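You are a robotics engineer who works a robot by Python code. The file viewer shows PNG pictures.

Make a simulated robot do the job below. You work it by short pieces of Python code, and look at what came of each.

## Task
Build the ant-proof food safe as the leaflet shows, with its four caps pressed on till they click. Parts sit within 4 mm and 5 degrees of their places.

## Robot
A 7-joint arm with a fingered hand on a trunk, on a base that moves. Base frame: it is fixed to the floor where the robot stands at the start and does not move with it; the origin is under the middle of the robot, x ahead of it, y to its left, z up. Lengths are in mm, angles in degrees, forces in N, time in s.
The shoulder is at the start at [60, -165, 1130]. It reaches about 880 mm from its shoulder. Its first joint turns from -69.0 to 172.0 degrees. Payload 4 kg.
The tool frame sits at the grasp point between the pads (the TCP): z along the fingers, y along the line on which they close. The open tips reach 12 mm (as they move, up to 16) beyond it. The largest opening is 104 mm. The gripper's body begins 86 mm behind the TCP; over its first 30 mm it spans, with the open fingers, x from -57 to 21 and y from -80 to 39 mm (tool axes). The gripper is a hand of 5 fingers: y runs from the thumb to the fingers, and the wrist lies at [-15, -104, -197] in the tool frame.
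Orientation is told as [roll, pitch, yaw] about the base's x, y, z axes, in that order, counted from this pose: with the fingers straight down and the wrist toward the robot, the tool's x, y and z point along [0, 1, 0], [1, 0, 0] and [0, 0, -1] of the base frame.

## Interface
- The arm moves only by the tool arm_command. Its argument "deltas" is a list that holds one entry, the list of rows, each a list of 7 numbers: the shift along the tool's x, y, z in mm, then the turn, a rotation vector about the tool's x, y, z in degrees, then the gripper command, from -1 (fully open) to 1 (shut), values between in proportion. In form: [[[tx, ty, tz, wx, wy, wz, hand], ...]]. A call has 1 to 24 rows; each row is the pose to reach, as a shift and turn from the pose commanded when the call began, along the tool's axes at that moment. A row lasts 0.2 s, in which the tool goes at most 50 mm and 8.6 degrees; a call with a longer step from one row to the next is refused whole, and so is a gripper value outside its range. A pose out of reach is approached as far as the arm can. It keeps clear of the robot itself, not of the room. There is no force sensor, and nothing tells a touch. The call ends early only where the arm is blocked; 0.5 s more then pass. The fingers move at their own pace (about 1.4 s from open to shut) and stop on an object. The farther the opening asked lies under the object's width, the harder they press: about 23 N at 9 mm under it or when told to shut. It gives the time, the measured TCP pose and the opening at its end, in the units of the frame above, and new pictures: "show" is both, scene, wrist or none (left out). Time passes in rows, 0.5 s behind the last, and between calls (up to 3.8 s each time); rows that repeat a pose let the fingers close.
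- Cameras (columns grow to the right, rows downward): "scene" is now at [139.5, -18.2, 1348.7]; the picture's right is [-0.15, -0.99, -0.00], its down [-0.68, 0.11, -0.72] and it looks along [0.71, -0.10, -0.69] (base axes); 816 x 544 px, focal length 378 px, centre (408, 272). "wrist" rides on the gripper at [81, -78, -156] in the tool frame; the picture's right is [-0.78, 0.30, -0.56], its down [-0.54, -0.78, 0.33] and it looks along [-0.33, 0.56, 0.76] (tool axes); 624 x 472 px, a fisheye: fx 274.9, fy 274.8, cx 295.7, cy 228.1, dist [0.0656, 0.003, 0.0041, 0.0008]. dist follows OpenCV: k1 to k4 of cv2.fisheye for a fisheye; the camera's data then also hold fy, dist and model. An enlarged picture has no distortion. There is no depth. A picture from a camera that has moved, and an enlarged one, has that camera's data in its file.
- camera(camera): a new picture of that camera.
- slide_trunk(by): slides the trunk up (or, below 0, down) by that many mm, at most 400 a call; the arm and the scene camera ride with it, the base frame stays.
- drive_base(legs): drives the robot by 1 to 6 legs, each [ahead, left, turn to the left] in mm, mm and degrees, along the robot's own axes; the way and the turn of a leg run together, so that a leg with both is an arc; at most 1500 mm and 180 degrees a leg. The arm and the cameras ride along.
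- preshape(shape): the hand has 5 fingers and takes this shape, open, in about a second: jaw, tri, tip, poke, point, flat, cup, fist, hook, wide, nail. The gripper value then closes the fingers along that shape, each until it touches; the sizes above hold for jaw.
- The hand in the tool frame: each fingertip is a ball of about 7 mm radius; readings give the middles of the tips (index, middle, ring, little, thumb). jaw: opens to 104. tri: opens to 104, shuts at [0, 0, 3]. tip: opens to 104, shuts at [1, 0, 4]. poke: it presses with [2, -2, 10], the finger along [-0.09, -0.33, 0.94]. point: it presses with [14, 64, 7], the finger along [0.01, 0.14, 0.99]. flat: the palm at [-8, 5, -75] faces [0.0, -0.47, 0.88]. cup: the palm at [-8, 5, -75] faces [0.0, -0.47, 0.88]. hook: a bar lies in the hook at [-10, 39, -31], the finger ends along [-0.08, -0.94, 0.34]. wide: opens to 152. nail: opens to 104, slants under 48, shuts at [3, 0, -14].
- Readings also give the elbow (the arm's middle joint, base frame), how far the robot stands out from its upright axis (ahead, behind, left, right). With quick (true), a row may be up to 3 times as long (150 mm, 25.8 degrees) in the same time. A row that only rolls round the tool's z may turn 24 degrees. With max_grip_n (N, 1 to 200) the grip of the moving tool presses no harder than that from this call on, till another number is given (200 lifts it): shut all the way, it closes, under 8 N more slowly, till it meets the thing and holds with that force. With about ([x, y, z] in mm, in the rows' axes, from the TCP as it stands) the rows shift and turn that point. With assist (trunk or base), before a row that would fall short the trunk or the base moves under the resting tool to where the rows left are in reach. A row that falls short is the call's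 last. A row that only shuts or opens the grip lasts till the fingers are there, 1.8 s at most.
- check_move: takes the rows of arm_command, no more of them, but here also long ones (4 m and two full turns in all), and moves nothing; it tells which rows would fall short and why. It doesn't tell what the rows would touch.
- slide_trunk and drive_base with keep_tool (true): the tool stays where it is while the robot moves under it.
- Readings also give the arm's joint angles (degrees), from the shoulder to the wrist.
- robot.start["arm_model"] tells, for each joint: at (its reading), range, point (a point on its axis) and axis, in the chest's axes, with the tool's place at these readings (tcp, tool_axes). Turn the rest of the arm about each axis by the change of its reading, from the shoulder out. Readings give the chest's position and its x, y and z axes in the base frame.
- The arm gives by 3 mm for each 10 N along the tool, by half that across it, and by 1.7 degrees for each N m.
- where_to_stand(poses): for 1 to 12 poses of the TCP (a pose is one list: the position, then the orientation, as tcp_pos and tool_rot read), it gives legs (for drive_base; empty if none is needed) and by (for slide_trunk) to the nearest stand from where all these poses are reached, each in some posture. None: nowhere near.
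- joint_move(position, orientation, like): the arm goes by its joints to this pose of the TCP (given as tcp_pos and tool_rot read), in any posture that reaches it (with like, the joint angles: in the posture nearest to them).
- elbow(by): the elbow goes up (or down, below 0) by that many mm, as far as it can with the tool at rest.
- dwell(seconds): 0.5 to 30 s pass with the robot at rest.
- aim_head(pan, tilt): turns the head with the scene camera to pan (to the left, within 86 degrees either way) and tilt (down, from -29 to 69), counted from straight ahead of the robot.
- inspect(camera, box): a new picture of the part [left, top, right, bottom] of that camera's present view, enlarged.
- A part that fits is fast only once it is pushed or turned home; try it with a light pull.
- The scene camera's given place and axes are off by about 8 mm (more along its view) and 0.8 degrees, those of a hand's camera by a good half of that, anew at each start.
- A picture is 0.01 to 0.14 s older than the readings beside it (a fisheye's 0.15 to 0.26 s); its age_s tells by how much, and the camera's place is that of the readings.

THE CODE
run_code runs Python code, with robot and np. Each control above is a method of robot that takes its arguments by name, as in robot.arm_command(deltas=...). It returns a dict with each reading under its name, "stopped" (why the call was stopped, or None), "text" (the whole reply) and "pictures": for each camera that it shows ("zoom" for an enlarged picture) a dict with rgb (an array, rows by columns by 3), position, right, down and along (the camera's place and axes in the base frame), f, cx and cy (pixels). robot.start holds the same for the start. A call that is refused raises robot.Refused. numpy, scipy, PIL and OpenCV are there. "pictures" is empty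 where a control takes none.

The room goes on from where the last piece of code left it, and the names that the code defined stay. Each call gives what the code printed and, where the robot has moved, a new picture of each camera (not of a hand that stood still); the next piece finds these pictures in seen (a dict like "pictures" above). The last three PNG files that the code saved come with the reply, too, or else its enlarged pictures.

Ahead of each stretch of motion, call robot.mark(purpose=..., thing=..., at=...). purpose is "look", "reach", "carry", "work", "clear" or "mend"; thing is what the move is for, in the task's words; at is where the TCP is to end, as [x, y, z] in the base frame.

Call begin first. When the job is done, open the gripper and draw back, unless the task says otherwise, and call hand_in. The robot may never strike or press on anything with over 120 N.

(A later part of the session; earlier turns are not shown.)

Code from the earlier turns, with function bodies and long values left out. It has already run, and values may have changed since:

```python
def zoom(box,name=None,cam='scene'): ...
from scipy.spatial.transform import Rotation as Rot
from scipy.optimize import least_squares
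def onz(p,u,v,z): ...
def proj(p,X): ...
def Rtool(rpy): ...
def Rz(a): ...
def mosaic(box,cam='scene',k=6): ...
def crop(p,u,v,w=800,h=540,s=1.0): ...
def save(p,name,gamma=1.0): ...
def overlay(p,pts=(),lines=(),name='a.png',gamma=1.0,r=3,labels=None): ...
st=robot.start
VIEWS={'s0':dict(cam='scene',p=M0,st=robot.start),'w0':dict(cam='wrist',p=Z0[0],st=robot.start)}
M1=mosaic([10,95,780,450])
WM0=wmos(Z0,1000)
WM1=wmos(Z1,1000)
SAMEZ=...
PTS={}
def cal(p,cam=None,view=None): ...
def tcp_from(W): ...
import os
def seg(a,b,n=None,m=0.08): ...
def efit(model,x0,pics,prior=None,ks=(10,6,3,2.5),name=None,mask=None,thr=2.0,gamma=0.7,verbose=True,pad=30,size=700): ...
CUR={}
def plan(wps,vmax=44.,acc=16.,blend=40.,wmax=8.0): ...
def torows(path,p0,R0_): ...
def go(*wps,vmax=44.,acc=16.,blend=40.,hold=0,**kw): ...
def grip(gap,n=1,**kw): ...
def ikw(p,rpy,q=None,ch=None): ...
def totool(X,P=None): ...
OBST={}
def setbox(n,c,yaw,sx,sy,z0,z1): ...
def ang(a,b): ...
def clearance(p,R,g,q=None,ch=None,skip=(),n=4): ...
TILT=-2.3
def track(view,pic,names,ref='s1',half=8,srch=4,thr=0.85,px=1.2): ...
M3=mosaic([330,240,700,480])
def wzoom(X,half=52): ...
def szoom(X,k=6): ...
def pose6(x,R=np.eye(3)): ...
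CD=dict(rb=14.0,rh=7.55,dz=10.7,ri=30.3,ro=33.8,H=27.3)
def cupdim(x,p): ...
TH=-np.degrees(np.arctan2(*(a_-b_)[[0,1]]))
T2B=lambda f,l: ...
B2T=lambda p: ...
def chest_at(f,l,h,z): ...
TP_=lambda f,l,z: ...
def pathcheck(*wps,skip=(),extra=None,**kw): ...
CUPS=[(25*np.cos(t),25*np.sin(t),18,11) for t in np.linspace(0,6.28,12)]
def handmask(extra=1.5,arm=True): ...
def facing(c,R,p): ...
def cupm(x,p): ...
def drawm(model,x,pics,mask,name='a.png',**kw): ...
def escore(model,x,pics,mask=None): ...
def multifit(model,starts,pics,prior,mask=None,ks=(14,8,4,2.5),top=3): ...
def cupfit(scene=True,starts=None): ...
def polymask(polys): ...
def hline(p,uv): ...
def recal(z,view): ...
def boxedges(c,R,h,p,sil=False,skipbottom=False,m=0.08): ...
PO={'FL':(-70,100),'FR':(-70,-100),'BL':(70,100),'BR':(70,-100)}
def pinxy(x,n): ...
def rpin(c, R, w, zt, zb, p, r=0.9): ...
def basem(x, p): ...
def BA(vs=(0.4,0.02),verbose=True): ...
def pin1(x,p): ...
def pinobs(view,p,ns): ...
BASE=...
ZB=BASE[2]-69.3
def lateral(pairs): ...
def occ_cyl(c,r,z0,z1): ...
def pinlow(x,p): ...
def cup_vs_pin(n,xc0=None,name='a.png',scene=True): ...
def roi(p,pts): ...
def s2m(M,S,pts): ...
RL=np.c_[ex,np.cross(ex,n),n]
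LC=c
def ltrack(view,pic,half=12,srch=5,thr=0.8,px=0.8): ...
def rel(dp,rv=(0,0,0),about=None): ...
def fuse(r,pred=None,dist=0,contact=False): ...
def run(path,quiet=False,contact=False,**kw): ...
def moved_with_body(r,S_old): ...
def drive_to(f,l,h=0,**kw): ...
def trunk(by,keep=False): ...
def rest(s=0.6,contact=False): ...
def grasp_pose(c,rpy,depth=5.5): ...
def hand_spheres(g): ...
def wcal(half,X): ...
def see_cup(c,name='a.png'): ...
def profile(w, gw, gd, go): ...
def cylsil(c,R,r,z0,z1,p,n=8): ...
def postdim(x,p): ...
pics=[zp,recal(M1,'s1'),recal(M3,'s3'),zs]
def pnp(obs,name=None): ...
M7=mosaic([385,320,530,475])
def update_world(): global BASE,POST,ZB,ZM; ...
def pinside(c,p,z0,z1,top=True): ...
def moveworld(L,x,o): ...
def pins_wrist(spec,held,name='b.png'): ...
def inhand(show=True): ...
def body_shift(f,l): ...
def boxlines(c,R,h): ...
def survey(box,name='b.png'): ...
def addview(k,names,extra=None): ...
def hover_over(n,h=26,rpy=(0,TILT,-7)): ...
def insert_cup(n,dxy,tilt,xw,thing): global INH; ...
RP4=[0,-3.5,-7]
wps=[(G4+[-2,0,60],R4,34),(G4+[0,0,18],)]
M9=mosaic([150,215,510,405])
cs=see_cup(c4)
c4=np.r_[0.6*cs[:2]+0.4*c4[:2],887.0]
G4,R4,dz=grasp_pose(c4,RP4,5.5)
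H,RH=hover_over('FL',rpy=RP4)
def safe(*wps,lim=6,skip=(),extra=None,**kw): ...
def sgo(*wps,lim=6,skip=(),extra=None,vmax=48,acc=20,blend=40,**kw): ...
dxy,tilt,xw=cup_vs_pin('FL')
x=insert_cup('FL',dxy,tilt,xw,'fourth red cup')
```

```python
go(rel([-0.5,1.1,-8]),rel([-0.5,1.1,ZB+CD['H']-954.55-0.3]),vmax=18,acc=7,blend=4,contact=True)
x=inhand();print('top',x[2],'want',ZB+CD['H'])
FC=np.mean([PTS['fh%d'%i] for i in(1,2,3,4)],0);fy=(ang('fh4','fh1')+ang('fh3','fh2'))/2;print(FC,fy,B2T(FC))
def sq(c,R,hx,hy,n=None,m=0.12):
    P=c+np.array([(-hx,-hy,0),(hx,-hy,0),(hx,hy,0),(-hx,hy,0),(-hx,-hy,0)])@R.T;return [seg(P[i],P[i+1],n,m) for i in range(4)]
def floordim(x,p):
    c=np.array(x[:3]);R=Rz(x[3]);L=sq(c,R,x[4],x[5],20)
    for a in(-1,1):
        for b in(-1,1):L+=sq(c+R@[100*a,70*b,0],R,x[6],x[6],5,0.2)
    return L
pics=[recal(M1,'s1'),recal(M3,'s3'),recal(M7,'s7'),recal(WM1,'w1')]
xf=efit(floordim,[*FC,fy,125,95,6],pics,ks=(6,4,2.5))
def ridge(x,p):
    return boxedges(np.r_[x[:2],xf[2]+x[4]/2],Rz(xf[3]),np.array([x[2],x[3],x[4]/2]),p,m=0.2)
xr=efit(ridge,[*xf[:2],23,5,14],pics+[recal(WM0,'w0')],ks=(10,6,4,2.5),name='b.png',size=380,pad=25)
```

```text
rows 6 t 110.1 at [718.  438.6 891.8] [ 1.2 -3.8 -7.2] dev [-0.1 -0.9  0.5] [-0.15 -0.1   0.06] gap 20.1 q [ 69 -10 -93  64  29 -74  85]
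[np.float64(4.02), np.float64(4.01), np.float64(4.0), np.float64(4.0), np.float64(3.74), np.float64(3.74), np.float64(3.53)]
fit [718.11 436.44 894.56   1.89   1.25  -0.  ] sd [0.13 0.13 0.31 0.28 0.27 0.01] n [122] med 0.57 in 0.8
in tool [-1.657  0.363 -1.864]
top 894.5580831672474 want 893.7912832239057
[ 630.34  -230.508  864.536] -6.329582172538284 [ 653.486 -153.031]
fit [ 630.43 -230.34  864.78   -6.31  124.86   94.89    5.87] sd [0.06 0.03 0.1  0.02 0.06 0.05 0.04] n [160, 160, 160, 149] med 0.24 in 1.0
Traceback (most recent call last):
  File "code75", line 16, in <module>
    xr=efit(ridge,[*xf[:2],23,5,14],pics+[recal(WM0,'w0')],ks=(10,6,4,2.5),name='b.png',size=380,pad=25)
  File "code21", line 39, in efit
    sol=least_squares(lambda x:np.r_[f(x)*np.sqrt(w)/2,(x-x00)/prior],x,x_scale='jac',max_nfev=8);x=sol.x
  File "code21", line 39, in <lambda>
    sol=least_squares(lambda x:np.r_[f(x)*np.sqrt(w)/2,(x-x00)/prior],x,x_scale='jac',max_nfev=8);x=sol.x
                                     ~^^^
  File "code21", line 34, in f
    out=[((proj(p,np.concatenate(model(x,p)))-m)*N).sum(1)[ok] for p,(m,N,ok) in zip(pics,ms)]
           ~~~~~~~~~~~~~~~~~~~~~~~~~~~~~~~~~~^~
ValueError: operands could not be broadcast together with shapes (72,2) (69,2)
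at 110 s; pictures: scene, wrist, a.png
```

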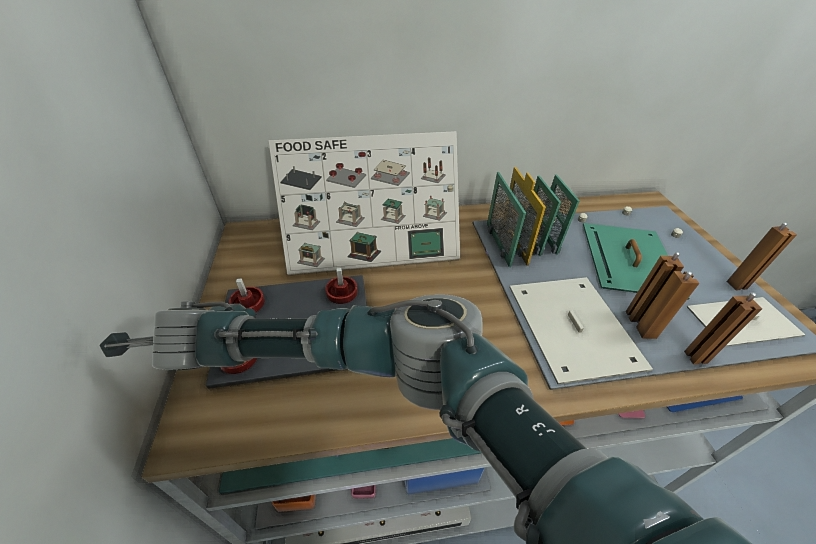

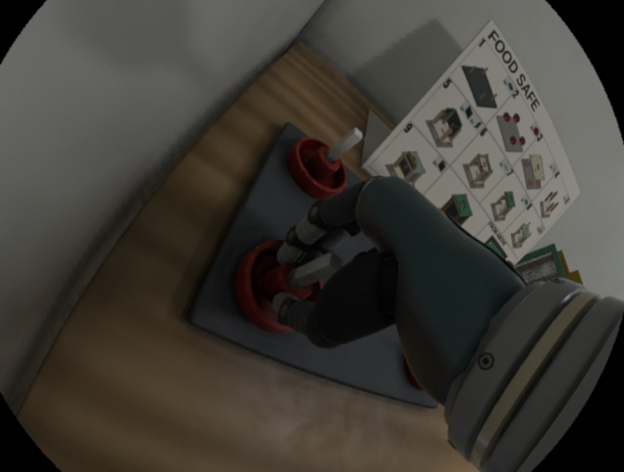

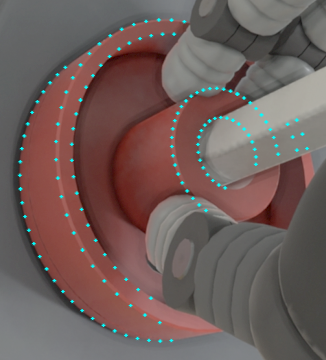

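```python
def boxedges(c,R,h,p,key='box',n=(12,5,5),sil=False,skipbottom=False,m=0.1):
    if 'vis' not in p:p['vis']={}
    if key not in p['vis']:
        v=R.T@(p['position']-c);p['vis'][key]={(a,s):bool(s*v[a]>h[a]) for a in range(3) for s in(-1,1)}
    vis=p['vis'][key];out=[]
    for a in range(3):
        b,e=(a+1)%3,(a+2)%3
        for sb in(-1,1):
            for se in(-1,1):
                k=int(vis[b,sb])+int(vis[e,se])
                if k==0 or(sil and k==2):continue
                if skipbottom and((b==2 and sb<0)or(e==2 and se<0)):continue
                P=np.zeros((2,3));P[:,a]=[-h[a],h[a]];P[:,b]=sb*h[b];P[:,e]=se*h[e]
                out.append(seg(*(c+P@R.T),n=n[a],m=m))
    return out
xr=efit(ridge,[*xf[:2],23,5,14],pics+[recal(WM0,'w0')],ks=(10,6,4,2.5),name='b.png',size=380,pad=25)
for yaw in(83.7,-96.3):
    print(yaw,clearance([*xf[:2],xf[2]+12],[0,TILT,yaw],24,n=3))
    for stand in((150,0),(150,100),(180,-50)):print('  ',stand,ikw([*xf[:2],878],[0,TILT,yaw],[80,40,-80,90,100,-70,-50] if yaw>0 else [100,30,-120,100,90,-100,150],chest_at(*stand,0,1259))[:2])
```

```text
fit [ 630.17 -230.45   24.19    3.67   13.36] sd [0.12 0.05 0.1  0.05 0.2 ] n [63, 65, 66, 64, 64] med 0.5 in 0.9
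83.7 [(-19.8, 'post2', 'h[-15, -104, -197]'), (-4.1, 'post1', 'h[-15, -104, -197]'), (74.0, 'post3', 'h[84, -84, -164]')]
   (150, 0) (array([ 45.74 ,  49.358, -56.729,  86.575,  99.778, -68.266, -69.284]), np.float64(0.0015946311456434409))
   (150, 100) (array([ 43.8  ,  55.624, -52.405,  78.217, 106.494, -74.544, -83.067]), np.float64(0.002431419485694371))
   (180, -50) (array([ 44.438,  48.676, -59.121,  95.712,  94.713, -63.76 , -59.695]), np.float64(0.001130267657860651))
-96.3 [(67.2, 'post2', 'h[-9, 50, -33]'), (72.1, 'post1', 'h[-9, 50, -33]'), (86.9, 'back', 'h[84, -84, -164]')]
   (150, 0) (array([  83.441,   27.171, -113.947,   93.2  ,   68.36 , -100.416,  160.549]), np.float64(0.014293878309761053))
   (150, 100) (array([  78.09 ,   42.817, -106.462,   96.884,   57.219, -100.678,  149.58 ]), np.float64(0.012996555801685052))
   (180, -50) (array([  81.501,   21.925, -111.96 ,   95.891,   70.48 , -104.377,  168.   ]), np.float64(0.025653957979645856))
at 110 s; pictures: b.png
```

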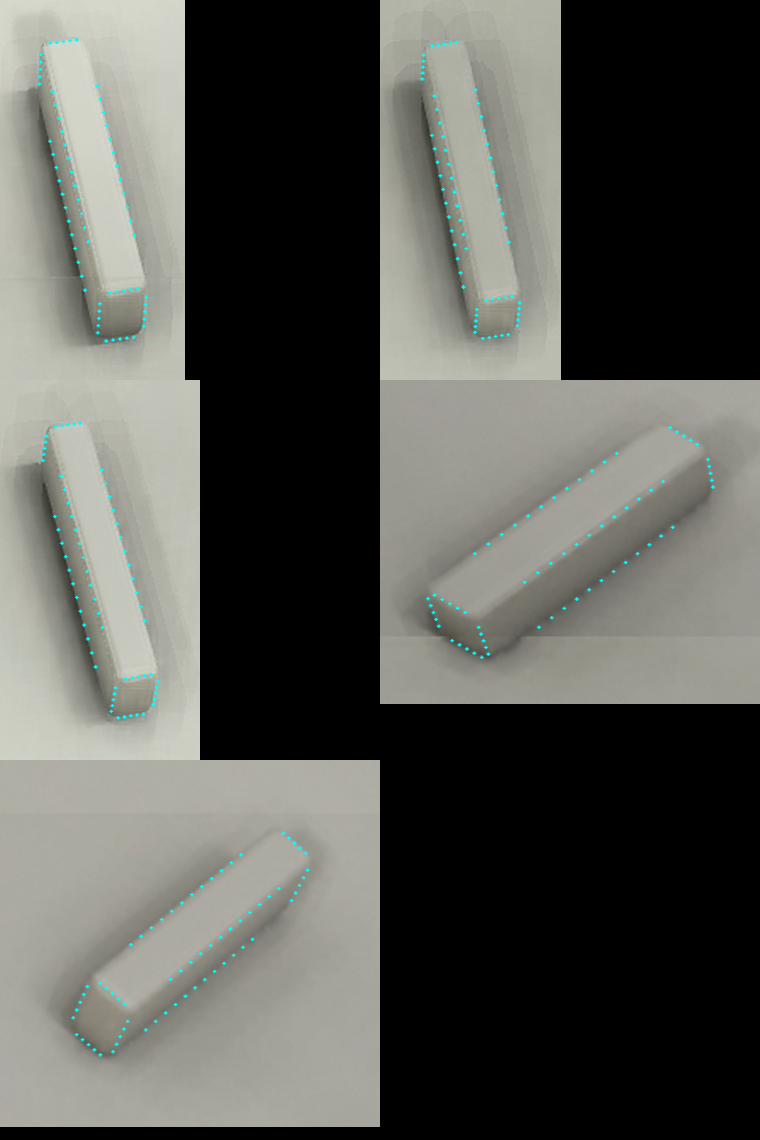

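```python
FL0=np.array(xf[:4]);RPF=[0,TILT,FL0[3]-90];RF=Rtool(RPF)
GF=np.r_[FL0[:2],FL0[2]+8.6+3.6];print(ikw(GF,RF,[80,50,-100,90,50,-95,120]))
robot.mark(purpose='clear',thing='fourth red cup',at=[float(CUR['p'][0]),float(CUR['p'][1]),975])
grip(34,contact=True)
robot.mark(purpose='reach',thing='floor plate',at=[*map(float,GF)])
sgo((CUR['p']+[0,0,85],None,None,30),(TP_(660,330,1010),[0,TILT,-30]),(GF+[0,15,110],RF,24),(GF+[0,0,22],None,None,30),blend=30,hold=2)
print(st['elbow'],clearance(CUR['p'],CUR['R'],24,st['joint angles'],n=3),st['fingertips'])
def floorm(x,p):
    c,R=pose6(x);L=sq(c,R,125,95,24,0.03)
    for a in(-1,1):
        for b in(-1,1):L+=sq(c+R@[100*a,70*b,0],R,5.9,5.9,5,0.2)
    return L
zs=cal(mosaic([490,270,660,400]),'scene');x=efit(floorm,[*FL0[:3],0,0,FL0[3]],[zs],prior=[5,5,.1,.01,.01,2],mask=handmask(),ks=(10,5,2.5))
zw=wcal(50,GF-[0,0,5]);overlay(zw,lines=boxlines(np.r_[FL0[:2],FL0[2]+7],Rz(FL0[3]),np.array([25,4,7])),name='a.png',gamma=0.7)
```

```text
(array([ 65.961,  51.756, -84.346,  71.118,  43.576, -88.249, 115.974]), np.float64(0.00660293592190351), np.float64(0.002864812435542648), array([ 266.93 , -415.882,  -88.693]))
rows 1 t 111.6 at [718.  438.6 891.8] [ 1.2 -3.8 -7.2] dev [ 1.4 -3.5  0.7] [-0.31  0.    0.03] gap 31.8 q [ 69 -10 -93  64  29 -74  85]
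closest (20.2, 'wallL', 'h[84, -84, -164]', 0) | 22 rows every row is in reach
rows 24 t 117.3 at [ 632.5 -233.   897.8] [  0.2  -2.5 -96.1] dev [ 2.1 -2.7 -1.2] [-0.18 -0.19  0.21] gap 22.6 q [ 62  52 -74  74  38 -94 112]
[315.4, -173.3, 1156.5] [(65.0, 'post2', 'h[-9, 50, -33]'), (70.3, 'post1', 'h[-9, 50, -33]'), (91.0, 'back', 'h[84, -84, -164]')] [[8.0, 19.4, 4.1], [-8.8, 18.5, 3.1], [-25.5, -6.7, -55.2], [-36.1, -8.7, -62.4], [0.0, -20.2, 3.9]]
fit [ 630.63 -230.14  864.76    0.      0.     -6.32] sd [0.11 0.13 0.1  0.01 0.01 0.06] n [130] med 0.25 in 1.0
at 117 s; pictures: scene, wrist, a.png
```

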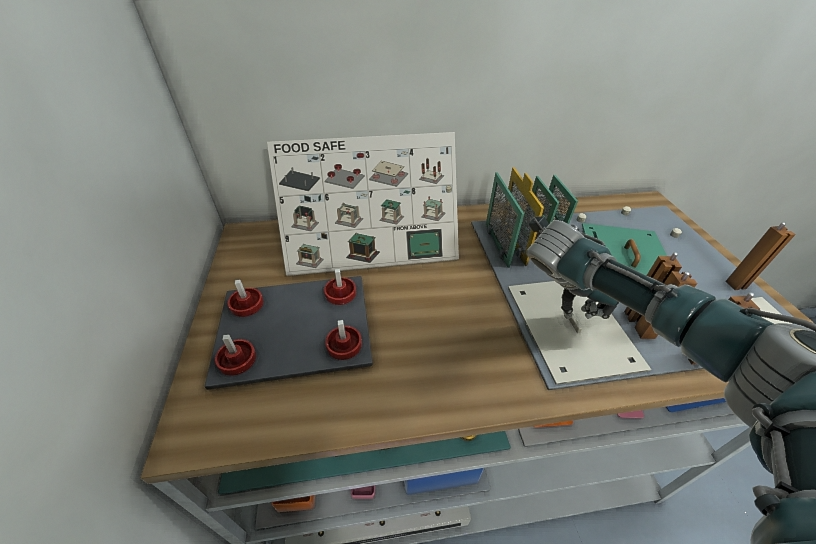

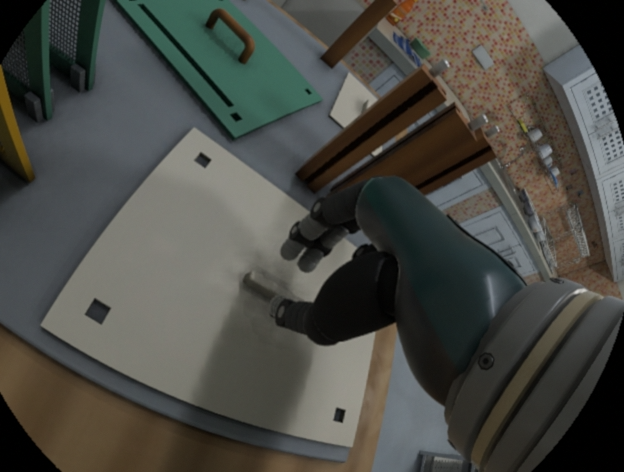

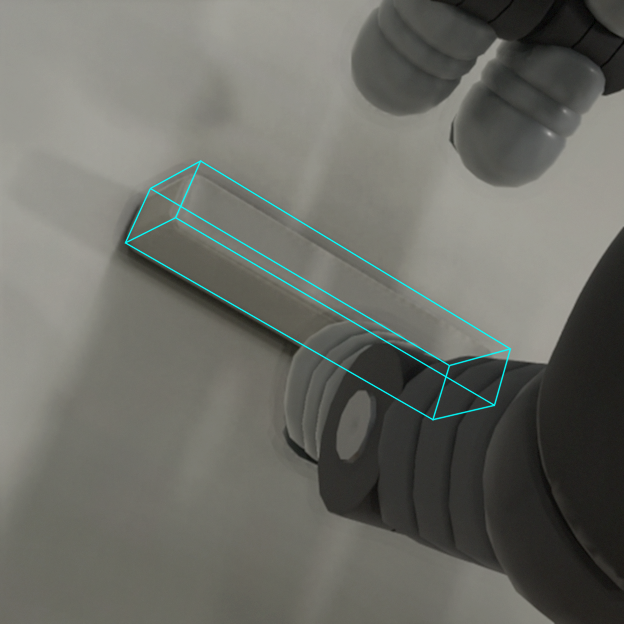

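```python
def wset(pts,half=50,filt=True):
    out=[];W=cal(CUR['W'],'wrist')
    for X in pts:
        u,v=proj(W,np.array(X,float))
        if -10<u<634 and -10<v<482 and np.hypot(u-296,v-228)<330:out.append(wcal(half,X) if filt else wzoom(X,half))
    return out
def holes(c,R,hx=100,hy=70):return [c+R@[hx*a,hy*b,0] for a in(-1,1) for b in(-1,1)]
pw=wset(holes(FL0[:3],Rz(FL0[3]),105,75),55);m=handmask(2)
xw=efit(floorm,[*FL0[:3],0,0,FL0[3]],pw,prior=[5,5,3,.05,.05,2],mask=m,ks=(16,8,4,2.5));print(xw[:3]-FL0[:3])
drawm(floorm,xw,pw,m,size=330)
c=(xw[:3]*0.6+x[:3]*0.4);GF=np.r_[c[:2],c[2]+8.6+3.6];RF=Rtool([0,-1.0,FL0[3]-90]);print(GF)
go((GF,RF,22),vmax=12,acc=7)
grip(0,max_grip_n=200,contact=True);print(st['fingertips'])
```

```text
fit [ 631.15 -229.56  864.51    0.01    0.     -6.29] sd [0.06 0.05 0.1  0.04 0.04 0.03] n [1, 35, 37, 35] med 0.24 in 1.0
[ 0.729  0.78  -0.275]
[ 630.946 -229.794  876.809]
rows 4 t 118.4 at [ 631.1 -229.2  877.7] [ -0.1  -0.8 -96.3] dev [0.3 1.1 1.7] [ 0.33  0.18 -0.03] gap 20.9 q [ 60  51 -73  72  39 -92 113]
rows 1 t 119.7 at [ 631.1 -229.2  877.7] [ -0.1  -0.8 -96.3] dev [0.1 0.1 0.7] [ 0.14  0.09 -0.04] gap 2.9 q [ 60  51 -73  72  39 -92 113]
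[[7.8, 8.2, 4.0], [-7.0, 8.6, 3.8], [-25.3, -6.9, -57.9], [-36.3, -8.8, -63.9], [-0.7, -8.8, 2.1]]
at 120 s; pictures: scene, wrist, a.png
```

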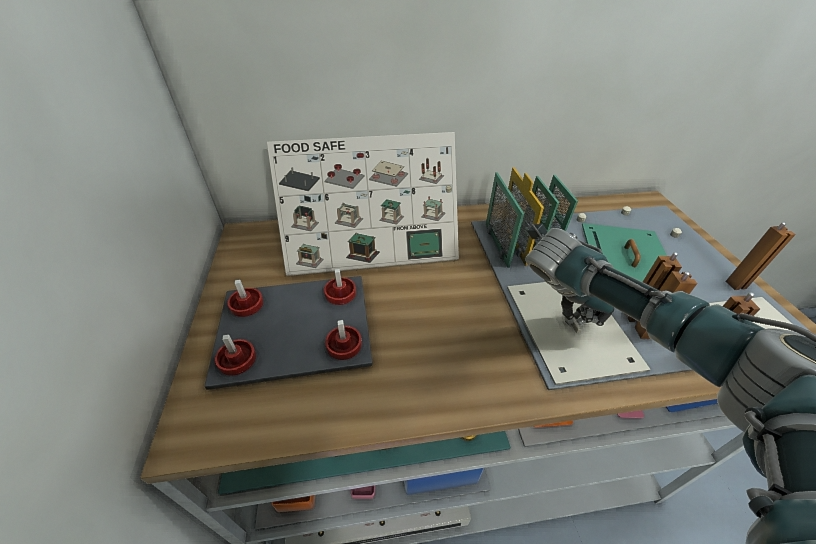

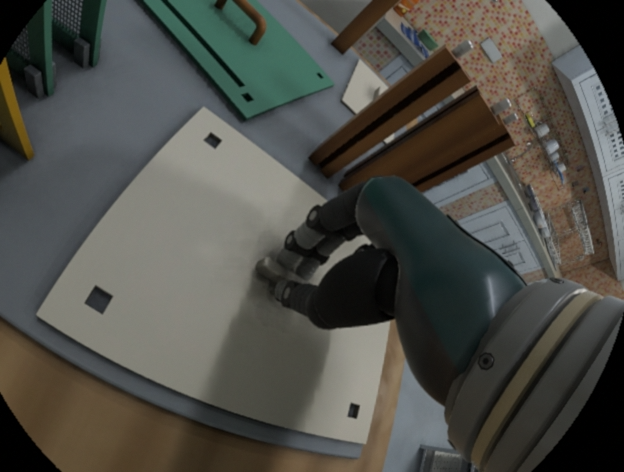

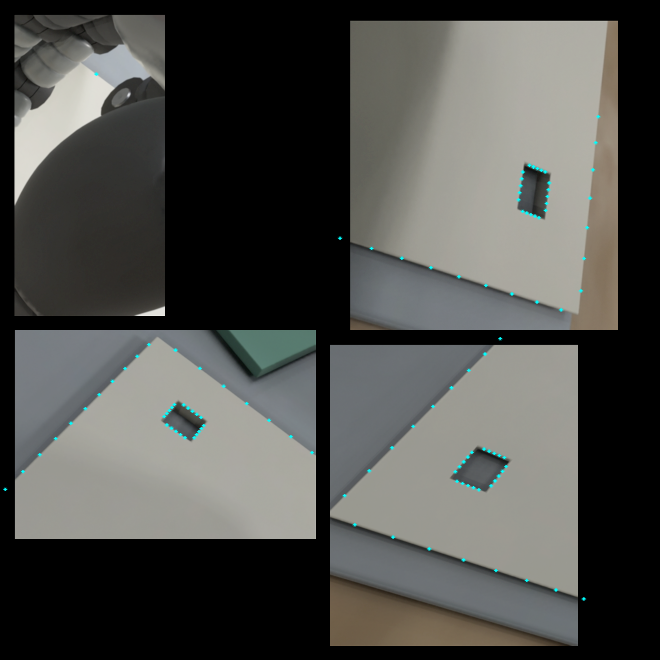

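```python
def plate_sph(hx,hy,z,r=4):
    return [(x,y,z,r) for x in np.linspace(-hx,hx,9) for y in(-hy,hy)]+[(x,y,z,r) for x in(-hx,hx) for y in np.linspace(-hy,hy,7)]
HF=np.r_[BASE[:2],BASE[2]+32+5+12.2];RHF=Rtool([0,-1.0,BASE[3]])
robot.mark(purpose='carry',thing='floor plate',at=[*map(float,HF)])
sgo((GF+[0,3,40],None,None,16),(TP_(660,-30,1000),),(TP_(705,300,1005),[0,-1,-20]),(HF,RHF,None,30),extra=plate_sph(125,95,15),vmax=40,acc=13,hold=3)
print(st['fingertips'],st['elbow'])
```

```text
closest (26.3, 'post1', 'held', 0) | 23 rows every row is in reach
rows 26 t 126.0 at [778.7 328.4 984.9] [-0.  -1.  -5.5] dev [ 0.2 -0.5 -0.3] [-0.03  0.    0.01] gap 1.9 q [ 77   4 -84  69  41 -74  68]
[[9.4, 9.2, 3.5], [-9.6, 8.7, 4.1], [-24.8, -4.1, -65.2], [-37.3, -5.4, -71.4], [0.8, -8.0, 2.3]] [477.5, 62.3, 1186.0]
at 126 s; pictures: scene, wrist
```

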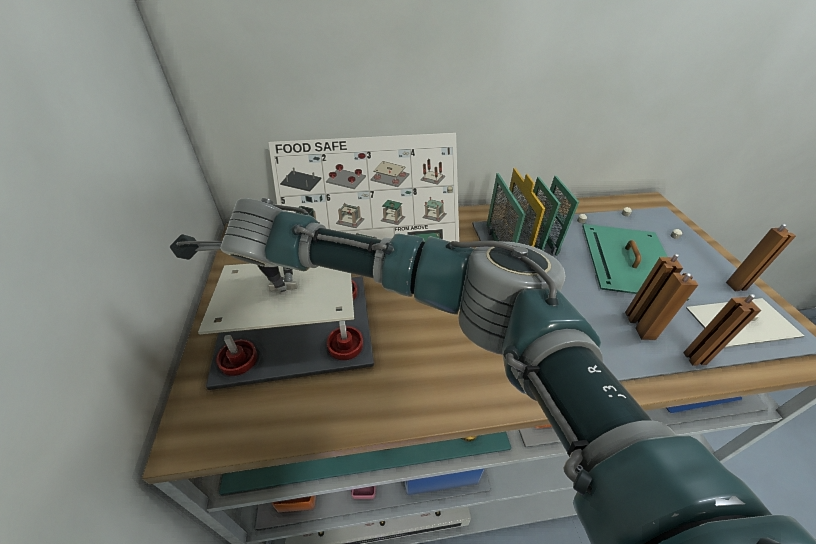

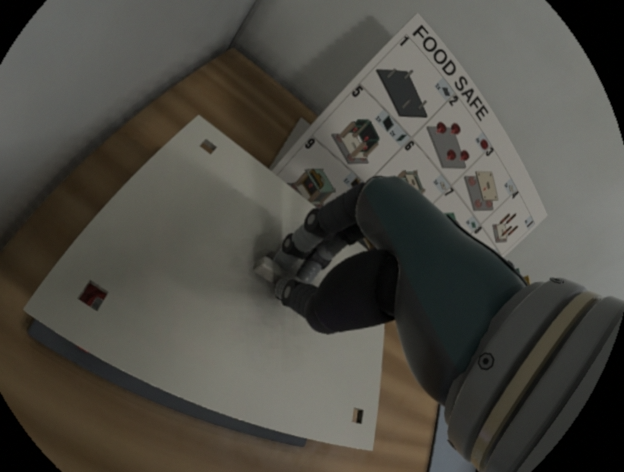

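```python
def solve_pose(corr,x0,prior=None):
    """corr: (pic,(u,v),point in the object's frame)"""
    def f(x):
        c,R=pose6(x);r=[(proj(p,c+R@np.array(X,float))-uv) for p,uv,X in corr]
        return np.r_[np.ravel(r),(x-x0)/(np.array([20,20,20,10,10,10]) if prior is None else prior)]
    s=least_squares(f,np.array(x0,float));print('pts fit',s.x.round(2),'rms',np.sqrt((s.fun**2).mean()).round(2));return s.x
def jfit(model,x0,spics,wpics,prior,mask=None,ks=(16,8,4,2.5),name='a.png',size=330,wsd=1.2,**kw):
    """joint fit; the wrist pictures get a free small shift (last three parameters)"""
    n=len(x0)
    for p in wpics:p['isw']=True
    def mod(x,p):
        L=model(x[:n],p);return [l+x[n:] for l in L] if p.get('isw') else L
    x=efit(mod,[*x0,0,0,0],spics+wpics,prior=[*prior,wsd,wsd,wsd],mask=mask,ks=ks,**kw)
    if name:
        ps=[p for p in spics+wpics if (mask is None or mask(x,p,np.concatenate(mod(x,p)),0).sum()>2)]
        drawm(mod,x,ps,mask or (lambda x,p,X,i:np.ones(len(X),bool)),name,size=size)
    return x
def rv6(c,R):return np.r_[c,Rot.from_matrix(R).as_rotvec(degrees=True)]
Wc=cal(CUR['W'],'wrist');Sc=cal(CUR['S'],'scene')
x0=rv6(CUR['p']-[0,0,12.2],Rz(BASE[3]+90))
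x0=solve_pose([(Wc,(93,295),(100,70,0)),(Wc,(208,146),(100,-70,0)),(Wc,(358,415),(-100,70,0)),(Sc,(218,319),(100,70,0)),(Sc,(339,309),(-100,70,0)),(Sc,(235,272),(100,-70,0))],x0)
c,R=pose6(x0);pw=wset(holes(c,R,105,75),55);MS=cal(mosaic([190,255,380,385]),'scene');m=handmask(2)
x=jfit(floorm,x0,[MS],pw,[5,5,5,3,3,3],m,size=400)
def report_plate(x,B=None,yaw0=90):
    B=BASE if B is None else B;c,R=pose6(x);dR=Rot.from_matrix(Rz(B[3]+yaw0)@R.T).as_rotvec(degrees=True)
    print('centre',c.round(2),'to go',(np.r_[B[:2],B[2]]-c).round(2),'turn',dR.round(2));return np.r_[B[:2],B[2]]-c,dR
def occ_plate(c,R,hx,hy):
    def m(x,p,X,ip):
        o=(p['position']-c)@R;Q=(X-c)@R;t=o[2]/(o[2]-Q[:,2]);H=o+t[:,None]*(Q-o)
        return ~((np.abs(H[:,0])<hx+1)&(np.abs(H[:,1])<hy+5)&(Q[:,2]<-0.5))
    return m
def basem2(x,p):
    L=[]
    for n in p.get('pins',PO):L+=pinside(np.r_[pinxy(x,n),x[2]],p,-36,-3,True)
    return L
oc=occ_plate(*pose6(x),125,95);Bn=efit(basem2,BASE,[MS],prior=[3,3,.2,.3,.01],mask=oc,ks=(6,4,2.5));print(BASE)
report_plate(x)
```

```text
pts fit [778.26 329.71 970.43   8.01   4.46  83.73] rms 0.34
fit [777.57 329.44 970.2    7.37   4.45  83.62   0.09   0.17   0.29] sd [0.39 0.14 0.44 0.14 0.05 0.03 0.4  0.16 0.45] n [95, 0, 31, 37, 34] med 0.29 in 0.96
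fit [779.12 329.27 935.96  -5.36   9.9 ] sd [0.25 0.14 0.19 0.11 0.01] n [104] med 0.24 in 1.0
[778.475 328.861 935.991  -5.51    9.9  ]
centre [777.57 329.44 970.2 ] to go [  0.91  -0.58 -34.21] turn [-2.26 -7.53  0.72]
at 126 s; pictures: a.png
```

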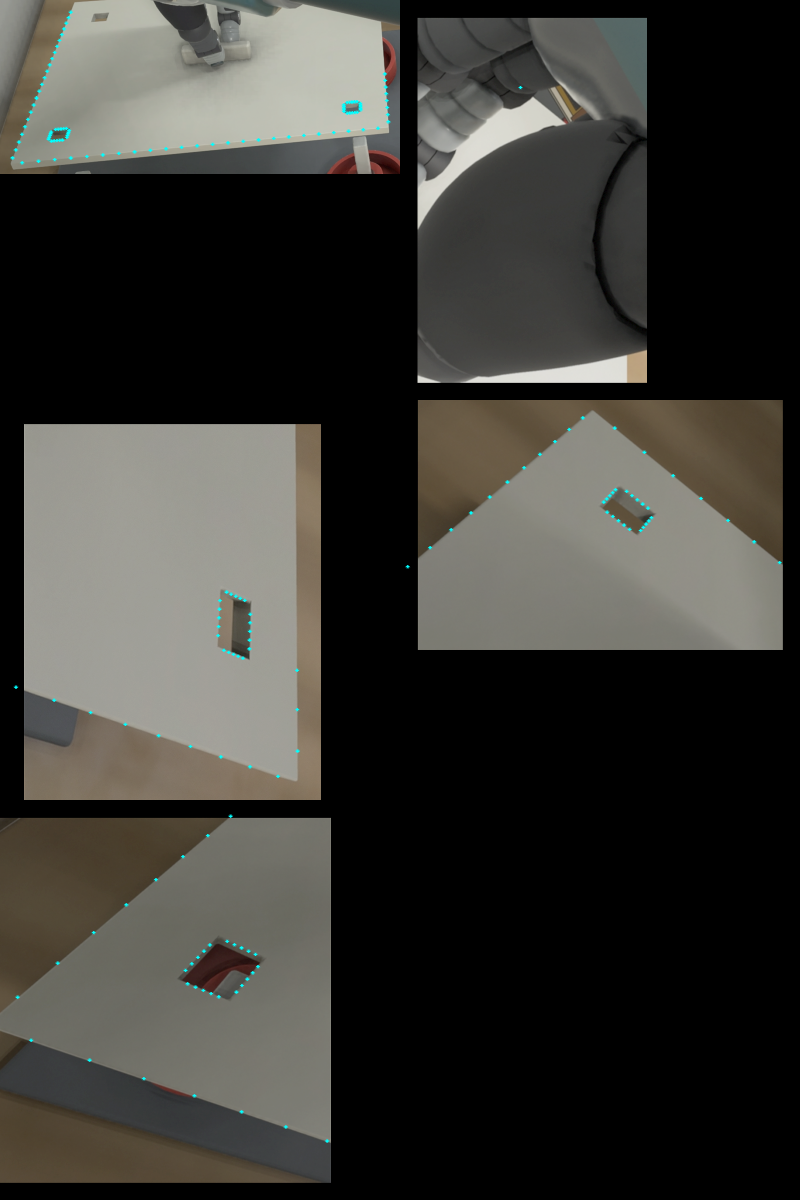

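```python
BT=BASE+[0.5,0.2,0,0.03,0]
dp,dR=report_plate(x,BT);c,R=pose6(x)
p1,R1=rel([dp[0],dp[1],0],dR,c)
robot.mark(purpose='carry',thing='floor plate',at=[*map(float,p1+[0,0,dp[2]+11])])
go((p1+[0,0,-8],R1),(p1+[0,0,dp[2]+11],),vmax=16,acc=7,hold=3)
def see_floor(c0,R0_,box=[190,255,380,385]):
    Wc=cal(CUR['W'],'wrist');pw=wset([holes(c0,R0_,105,75)[i] for i in(1,2,3)],55);MS=cal(mosaic(box),'scene');m=handmask(2)
    xw=multifit(floorm,[rv6(c0,Rot.from_rotvec([a,b,0],degrees=True).as_matrix()@R0_) for a,b in((0,0),(1,0),(-1,0),(0,1),(0,-1),(0,2),(0,-2))],pw,[5,5,5,3,3,3],m,ks=(24,12,6,3))
    x=jfit(floorm,xw,[MS],pw,[5,5,5,3,3,3],lambda x,p,X,i:m(x,p,X,i)|(p is MS),size=400,ks=(10,6,4,2.5))
    oc=occ_plate(*pose6(x),125,95);Bn=efit(basem2,BASE,[MS],prior=[3,3,.1,.02,.01],mask=oc,ks=(6,4,2.5));return x,Bn
x,Bn=see_floor(np.r_[BT[:2],BT[2]+11],Rz(BT[3]+90));dp,dR=report_plate(x,Bn);print(st['fingertips'])
```

```text
centre [777.57 329.44 970.2 ] to go [  1.41  -0.38 -34.21] turn [-2.25 -7.54  0.75]
rows 8 t 127.7 at [778.  327.6 962.3] [-1.8 -8.7 -4.6] dev [-0.4 -1.7  1. ] [-0.24  0.1  -0.01] gap 1.9 q [ 74   5 -88  73  30 -72  75]
[np.float64(0.56), np.float64(0.55), np.float64(0.55), np.float64(0.55), np.float64(0.54), np.float64(0.54), np.float64(0.5)]
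fit [778.47 330.6  948.7    0.3    1.3   84.63] sd [0.45 0.68 0.35 1.54 0.19 0.3 ] n [6, 7, 7] med 0.72 in 0.8
fit [777.23 330.19 948.17   1.25   1.13  84.93   0.49   0.16   0.82] sd [0.75 0.29 0.74 0.28 0.13 0.12 0.77 0.32 0.75] n [31, 7, 4, 7] med 0.63 in 0.73
fit [778.41 329.21 935.99  -5.51   9.9 ] sd [1.26 0.16 0.1  0.02 0.01] n [17] med 0.24 in 1.0
centre [777.23 330.19 948.17] to go [  1.18  -0.98 -12.18] turn [-0.15 -1.53 -0.45]
[[8.9, 7.1, 3.8], [-9.6, 8.7, 4.1], [-24.8, -4.1, -65.2], [-37.3, -5.4, -71.4], [-1.5, -9.0, 3.2]]
at 128 s; pictures: scene, wrist, a.png
```

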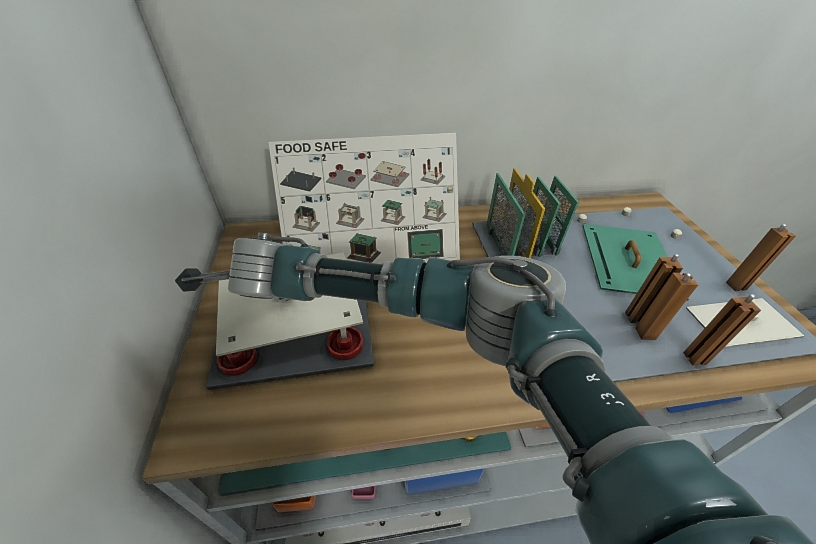

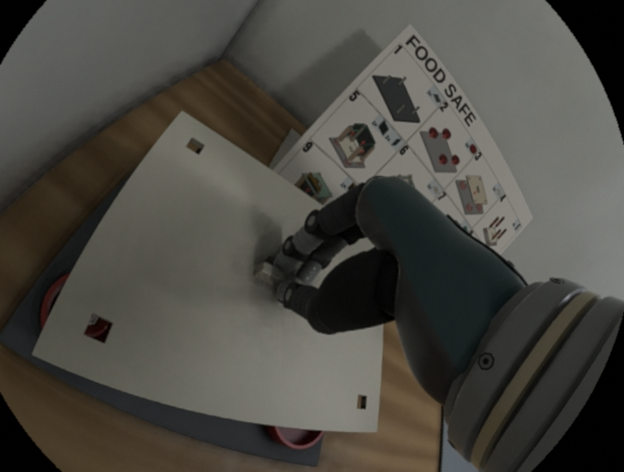

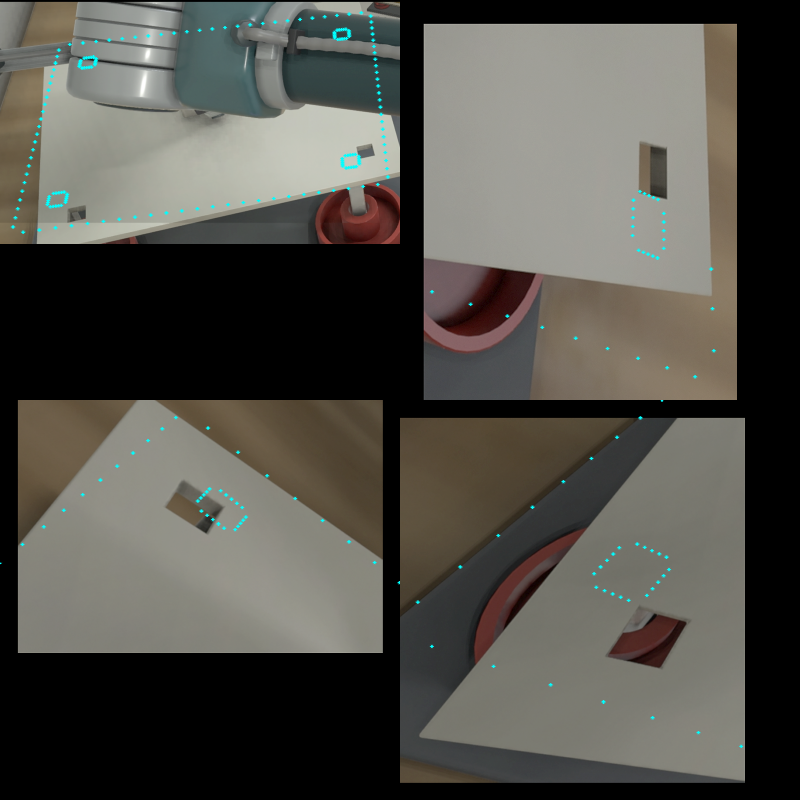

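```python
Wc=cal(CUR['W'],'wrist');Sc=cal(CUR['S'],'scene')
x0=solve_pose([(Wc,(98,328),(100,70,0)),(Wc,(195,146),(100,-70,0)),(Wc,(362,402),(-100,70,0)),(Sc,(231,339),(100,70,0)),(Sc,(347,314),(-100,70,0))],rv6(np.r_[BT[:2],BT[2]+11],Rz(BT[3]+90)))
def see_floor(x0,box=[190,255,380,385]):
    c0,R0_=pose6(x0);pw=wset([holes(c0,R0_,105,75)[i] for i in(1,2,3)],55);MS=cal(mosaic(box),'scene');m=handmask(2)
    x=jfit(floorm,x0,[MS],pw,[5,5,5,3,3,3],lambda x,p,X,i:m(x,p,X,i)|(p is MS),size=400,ks=(16,8,4,2.5));return x,MS
x,MS=see_floor(x0);dp,dR=report_plate(x,BT);c,R=pose6(x)
print('in tool',totool(c),Rot.from_matrix(CUR['R'].T@R@Rtool([0,0,0]).T@Rz(-90)).as_rotvec(degrees=True) if False else '',[ (h-[0,0,5]).round(1) for h in holes(c,R)])
zw=wcal(30,CUR['p']);save(zw,'b.png',0.55)
```

```text
pts fit [778.43 326.86 948.75  -2.39  -2.72  91.75] rms 0.33
fit [778.64 326.96 947.02  -2.19  -2.95  91.83  -0.11   0.3    0.72] sd [0.35 0.13 0.39 0.12 0.06 0.03 0.36 0.14 0.39] n [109, 30, 36, 32] med 0.28 in 0.91
centre [778.64 326.96 947.02] to go [  0.34   2.1  -11.03] turn [-0.32  3.28 -7.34]
in tool [-0.143 -1.572 15.257]  [array([851.8, 229.3, 945.3]), array([712.1, 224.8, 937.3]), array([845.2, 429.2, 946.7]), array([705.5, 424.7, 938.8])]
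at 128 s; pictures: a.png, b.png
```

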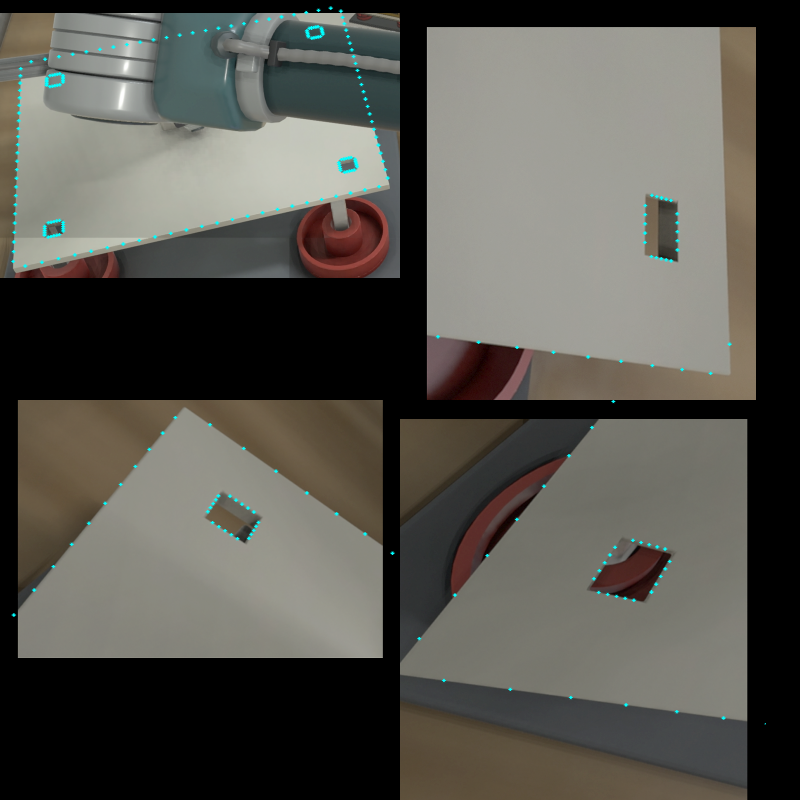

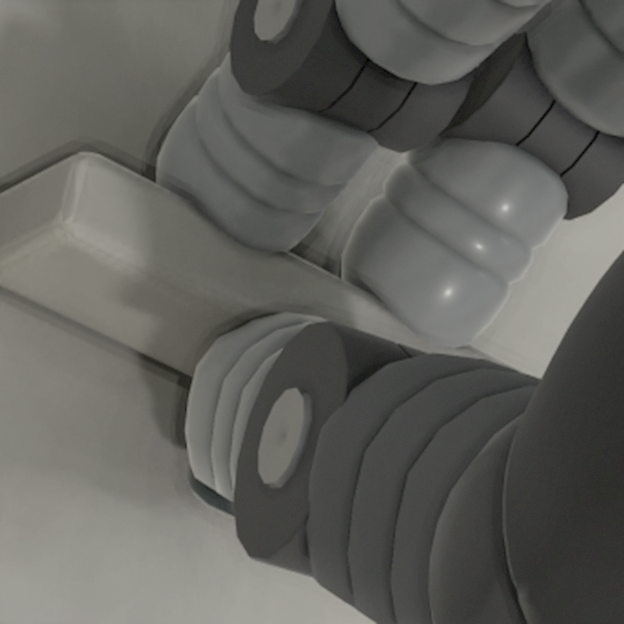

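```python
robot.mark(purpose='mend',thing='floor plate',at=[*map(float,CUR['p']+[dp[0],dp[1],0])])
p1,R1=rel([dp[0],dp[1],0],dR,c);pm_,Rm_=rel([dp[0]/2,dp[1]/2,3],dR*[1,0.8,0.4],c)
go((pm_,Rm_),(p1+[0,0,-1],R1),vmax=10,acc=5,hold=3)
def plate_pts(hs,x0,name='b.png'):
    """find dark/bright square holes near their predicted places in the wrist picture by edge fits of single holes"""
    return x0
Wc=cal(CUR['W'],'wrist');x0=rv6(np.r_[BT[:2],BT[2]+10],Rz(BT[3]+90));print(proj(Wc,np.array(holes(*pose6(x0)))),st['fingertips'])
x,MS=see_floor(x0);dp,dR=report_plate(x,BT);c,R=pose6(x);print('in tool',totool(c))
```

```text
rows 6 t 129.4 at [779.3 330.3 960.9] [ -2.4  -5.4 -12. ] dev [ 0.2  1.1 -1. ] [ 0.24  0.02 -0.2 ] gap 0.9 q [ 74   0 -86  67  32 -78  77]
[[371.18  259.046]
 [363.803 401.574]
 [196.4   146.507]
 [100.979 329.75 ]] [[6.3, 5.4, 4.3], [-5.7, 8.4, 3.2], [-24.8, -4.1, -65.2], [-37.3, -5.4, -71.4], [-2.2, -9.4, 3.7]]
fit [779.66 329.13 943.26  -1.09  -0.87  84.82  -0.1   -0.26   0.08] sd [0.42 0.14 0.44 0.13 0.14 0.06 0.43 0.27 0.65] n [117, 5, 2, 4] med 0.49 in 0.95
centre [779.66 329.13 943.26] to go [-0.69 -0.07 -7.27] turn [ 0.2   1.26 -0.31]
in tool [-0.351 -1.106 17.658]
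at 129 s; pictures: scene, wrist, a.png
```

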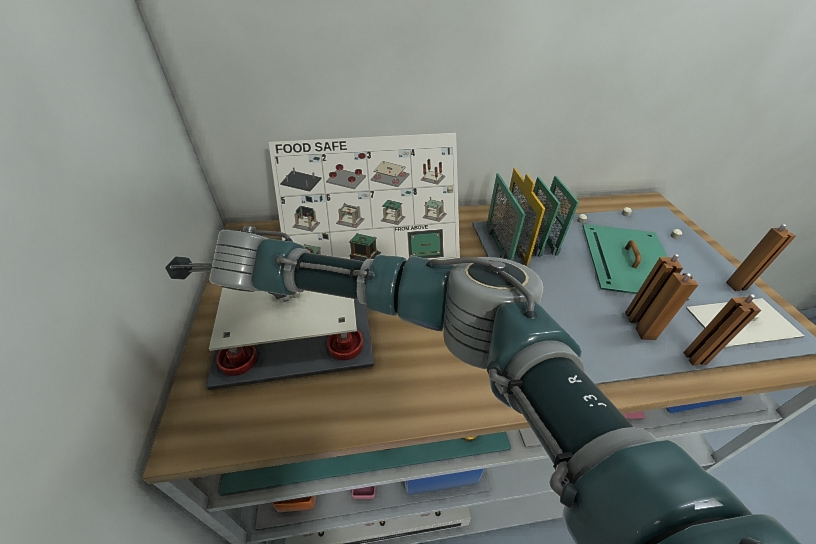

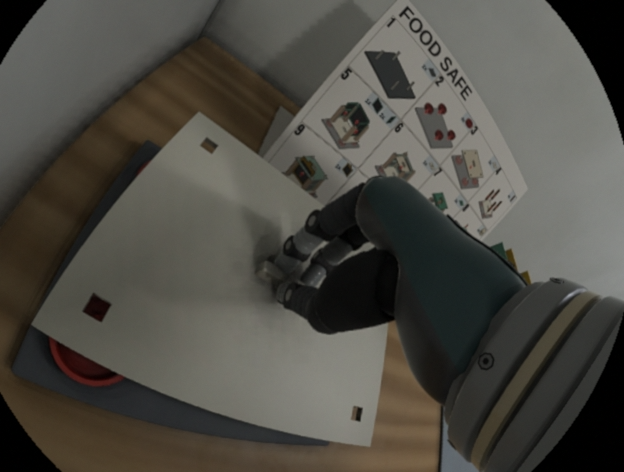

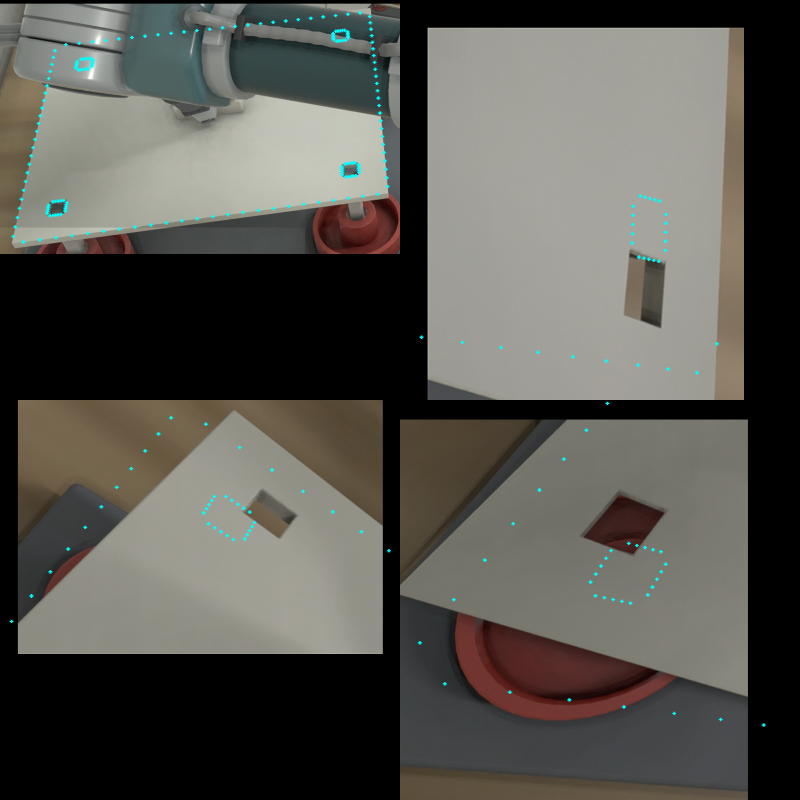

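```python
robot.mark(purpose='mend',thing='floor plate',at=[*map(float,CUR['p']+[0,0,-4])])
go(rel([0,0,-4]),vmax=4,acc=5,hold=4,contact=True);print(st['fingertips'])
z=cal(zoom([190,255,390,388]),'scene');save(z,'a.png',0.8)
```

```text
rows 6 t 130.7 at [779.3 330.3 956.9] [ -2.4  -5.4 -12. ] dev [-0.4  1.1  0.1] [ 0.09 -0.07  0.01] gap 2.6 q [ 74   0 -86  67  32 -77  77]
[[9.2, 7.0, 2.5], [-8.6, 9.0, 3.8], [-24.8, -4.1, -65.2], [-37.3, -5.4, -71.4], [-2.2, -8.4, 2.1]]
at 131 s; pictures: scene, wrist, a.png
```

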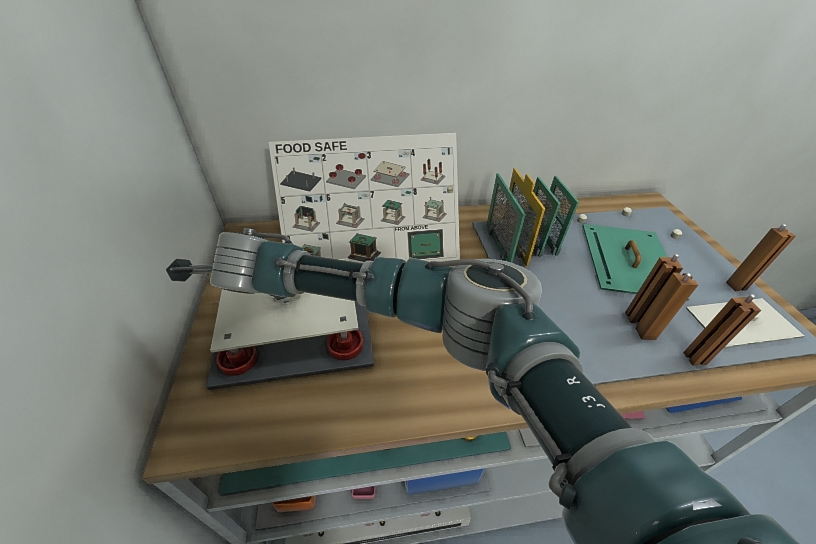

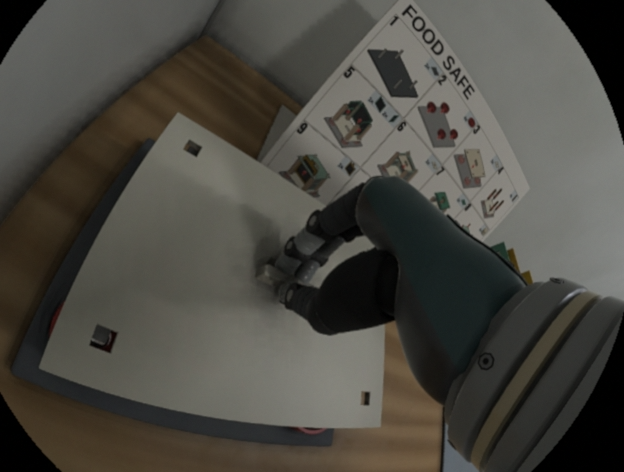

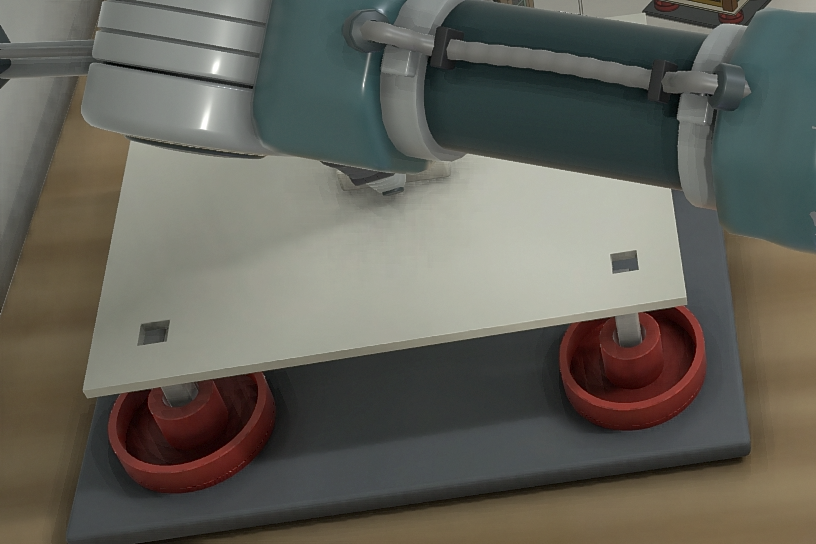

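```python
Wc=cal(CUR['W'],'wrist')
x0=solve_pose([(Wc,(103,338),(100,70,0)),(Wc,(192,148),(100,-70,0)),(Wc,(365,398),(-100,70,0)),(z,(154,332),(100,70,0)),(z,(624,261),(-100,70,0))],rv6(np.r_[BT[:2],BT[2]+5],Rz(BT[3]+90)))
x,MS=see_floor(x0);dp,dR=report_plate(x,BT);c,R=pose6(x);print('in tool',totool(c),[h.round(1) for h in holes(c,R)],[pinxy(BT,n).round(1) for n in('BR','FR','BL','FL')])
```

```text
pts fit [778.68 328.9  941.99   0.08  -0.11  86.59] rms 0.52
fit [778.86 328.72 941.95  -0.16  -0.27  86.49  -0.1   -0.7    0.47] sd [0.35 0.12 0.38 0.11 0.08 0.03 0.36 0.13 0.39] n [121, 22, 36, 29] med 0.29 in 0.94
centre [778.86 328.72 941.95] to go [ 0.11  0.34 -5.95] turn [-0.05  0.28 -1.97]
in tool [-1.034 -1.549 14.946] [array([842.6, 224.6, 942.1]), array([702.9, 233.2, 941.5]), array([854.8, 424.3, 942.4]), array([715.1, 432.8, 941.7])] [array([839.1, 222.8]), array([699.7, 236.2]), array([858.2, 421.9]), array([718.8, 435.3])]
at 131 s; pictures: a.png
```

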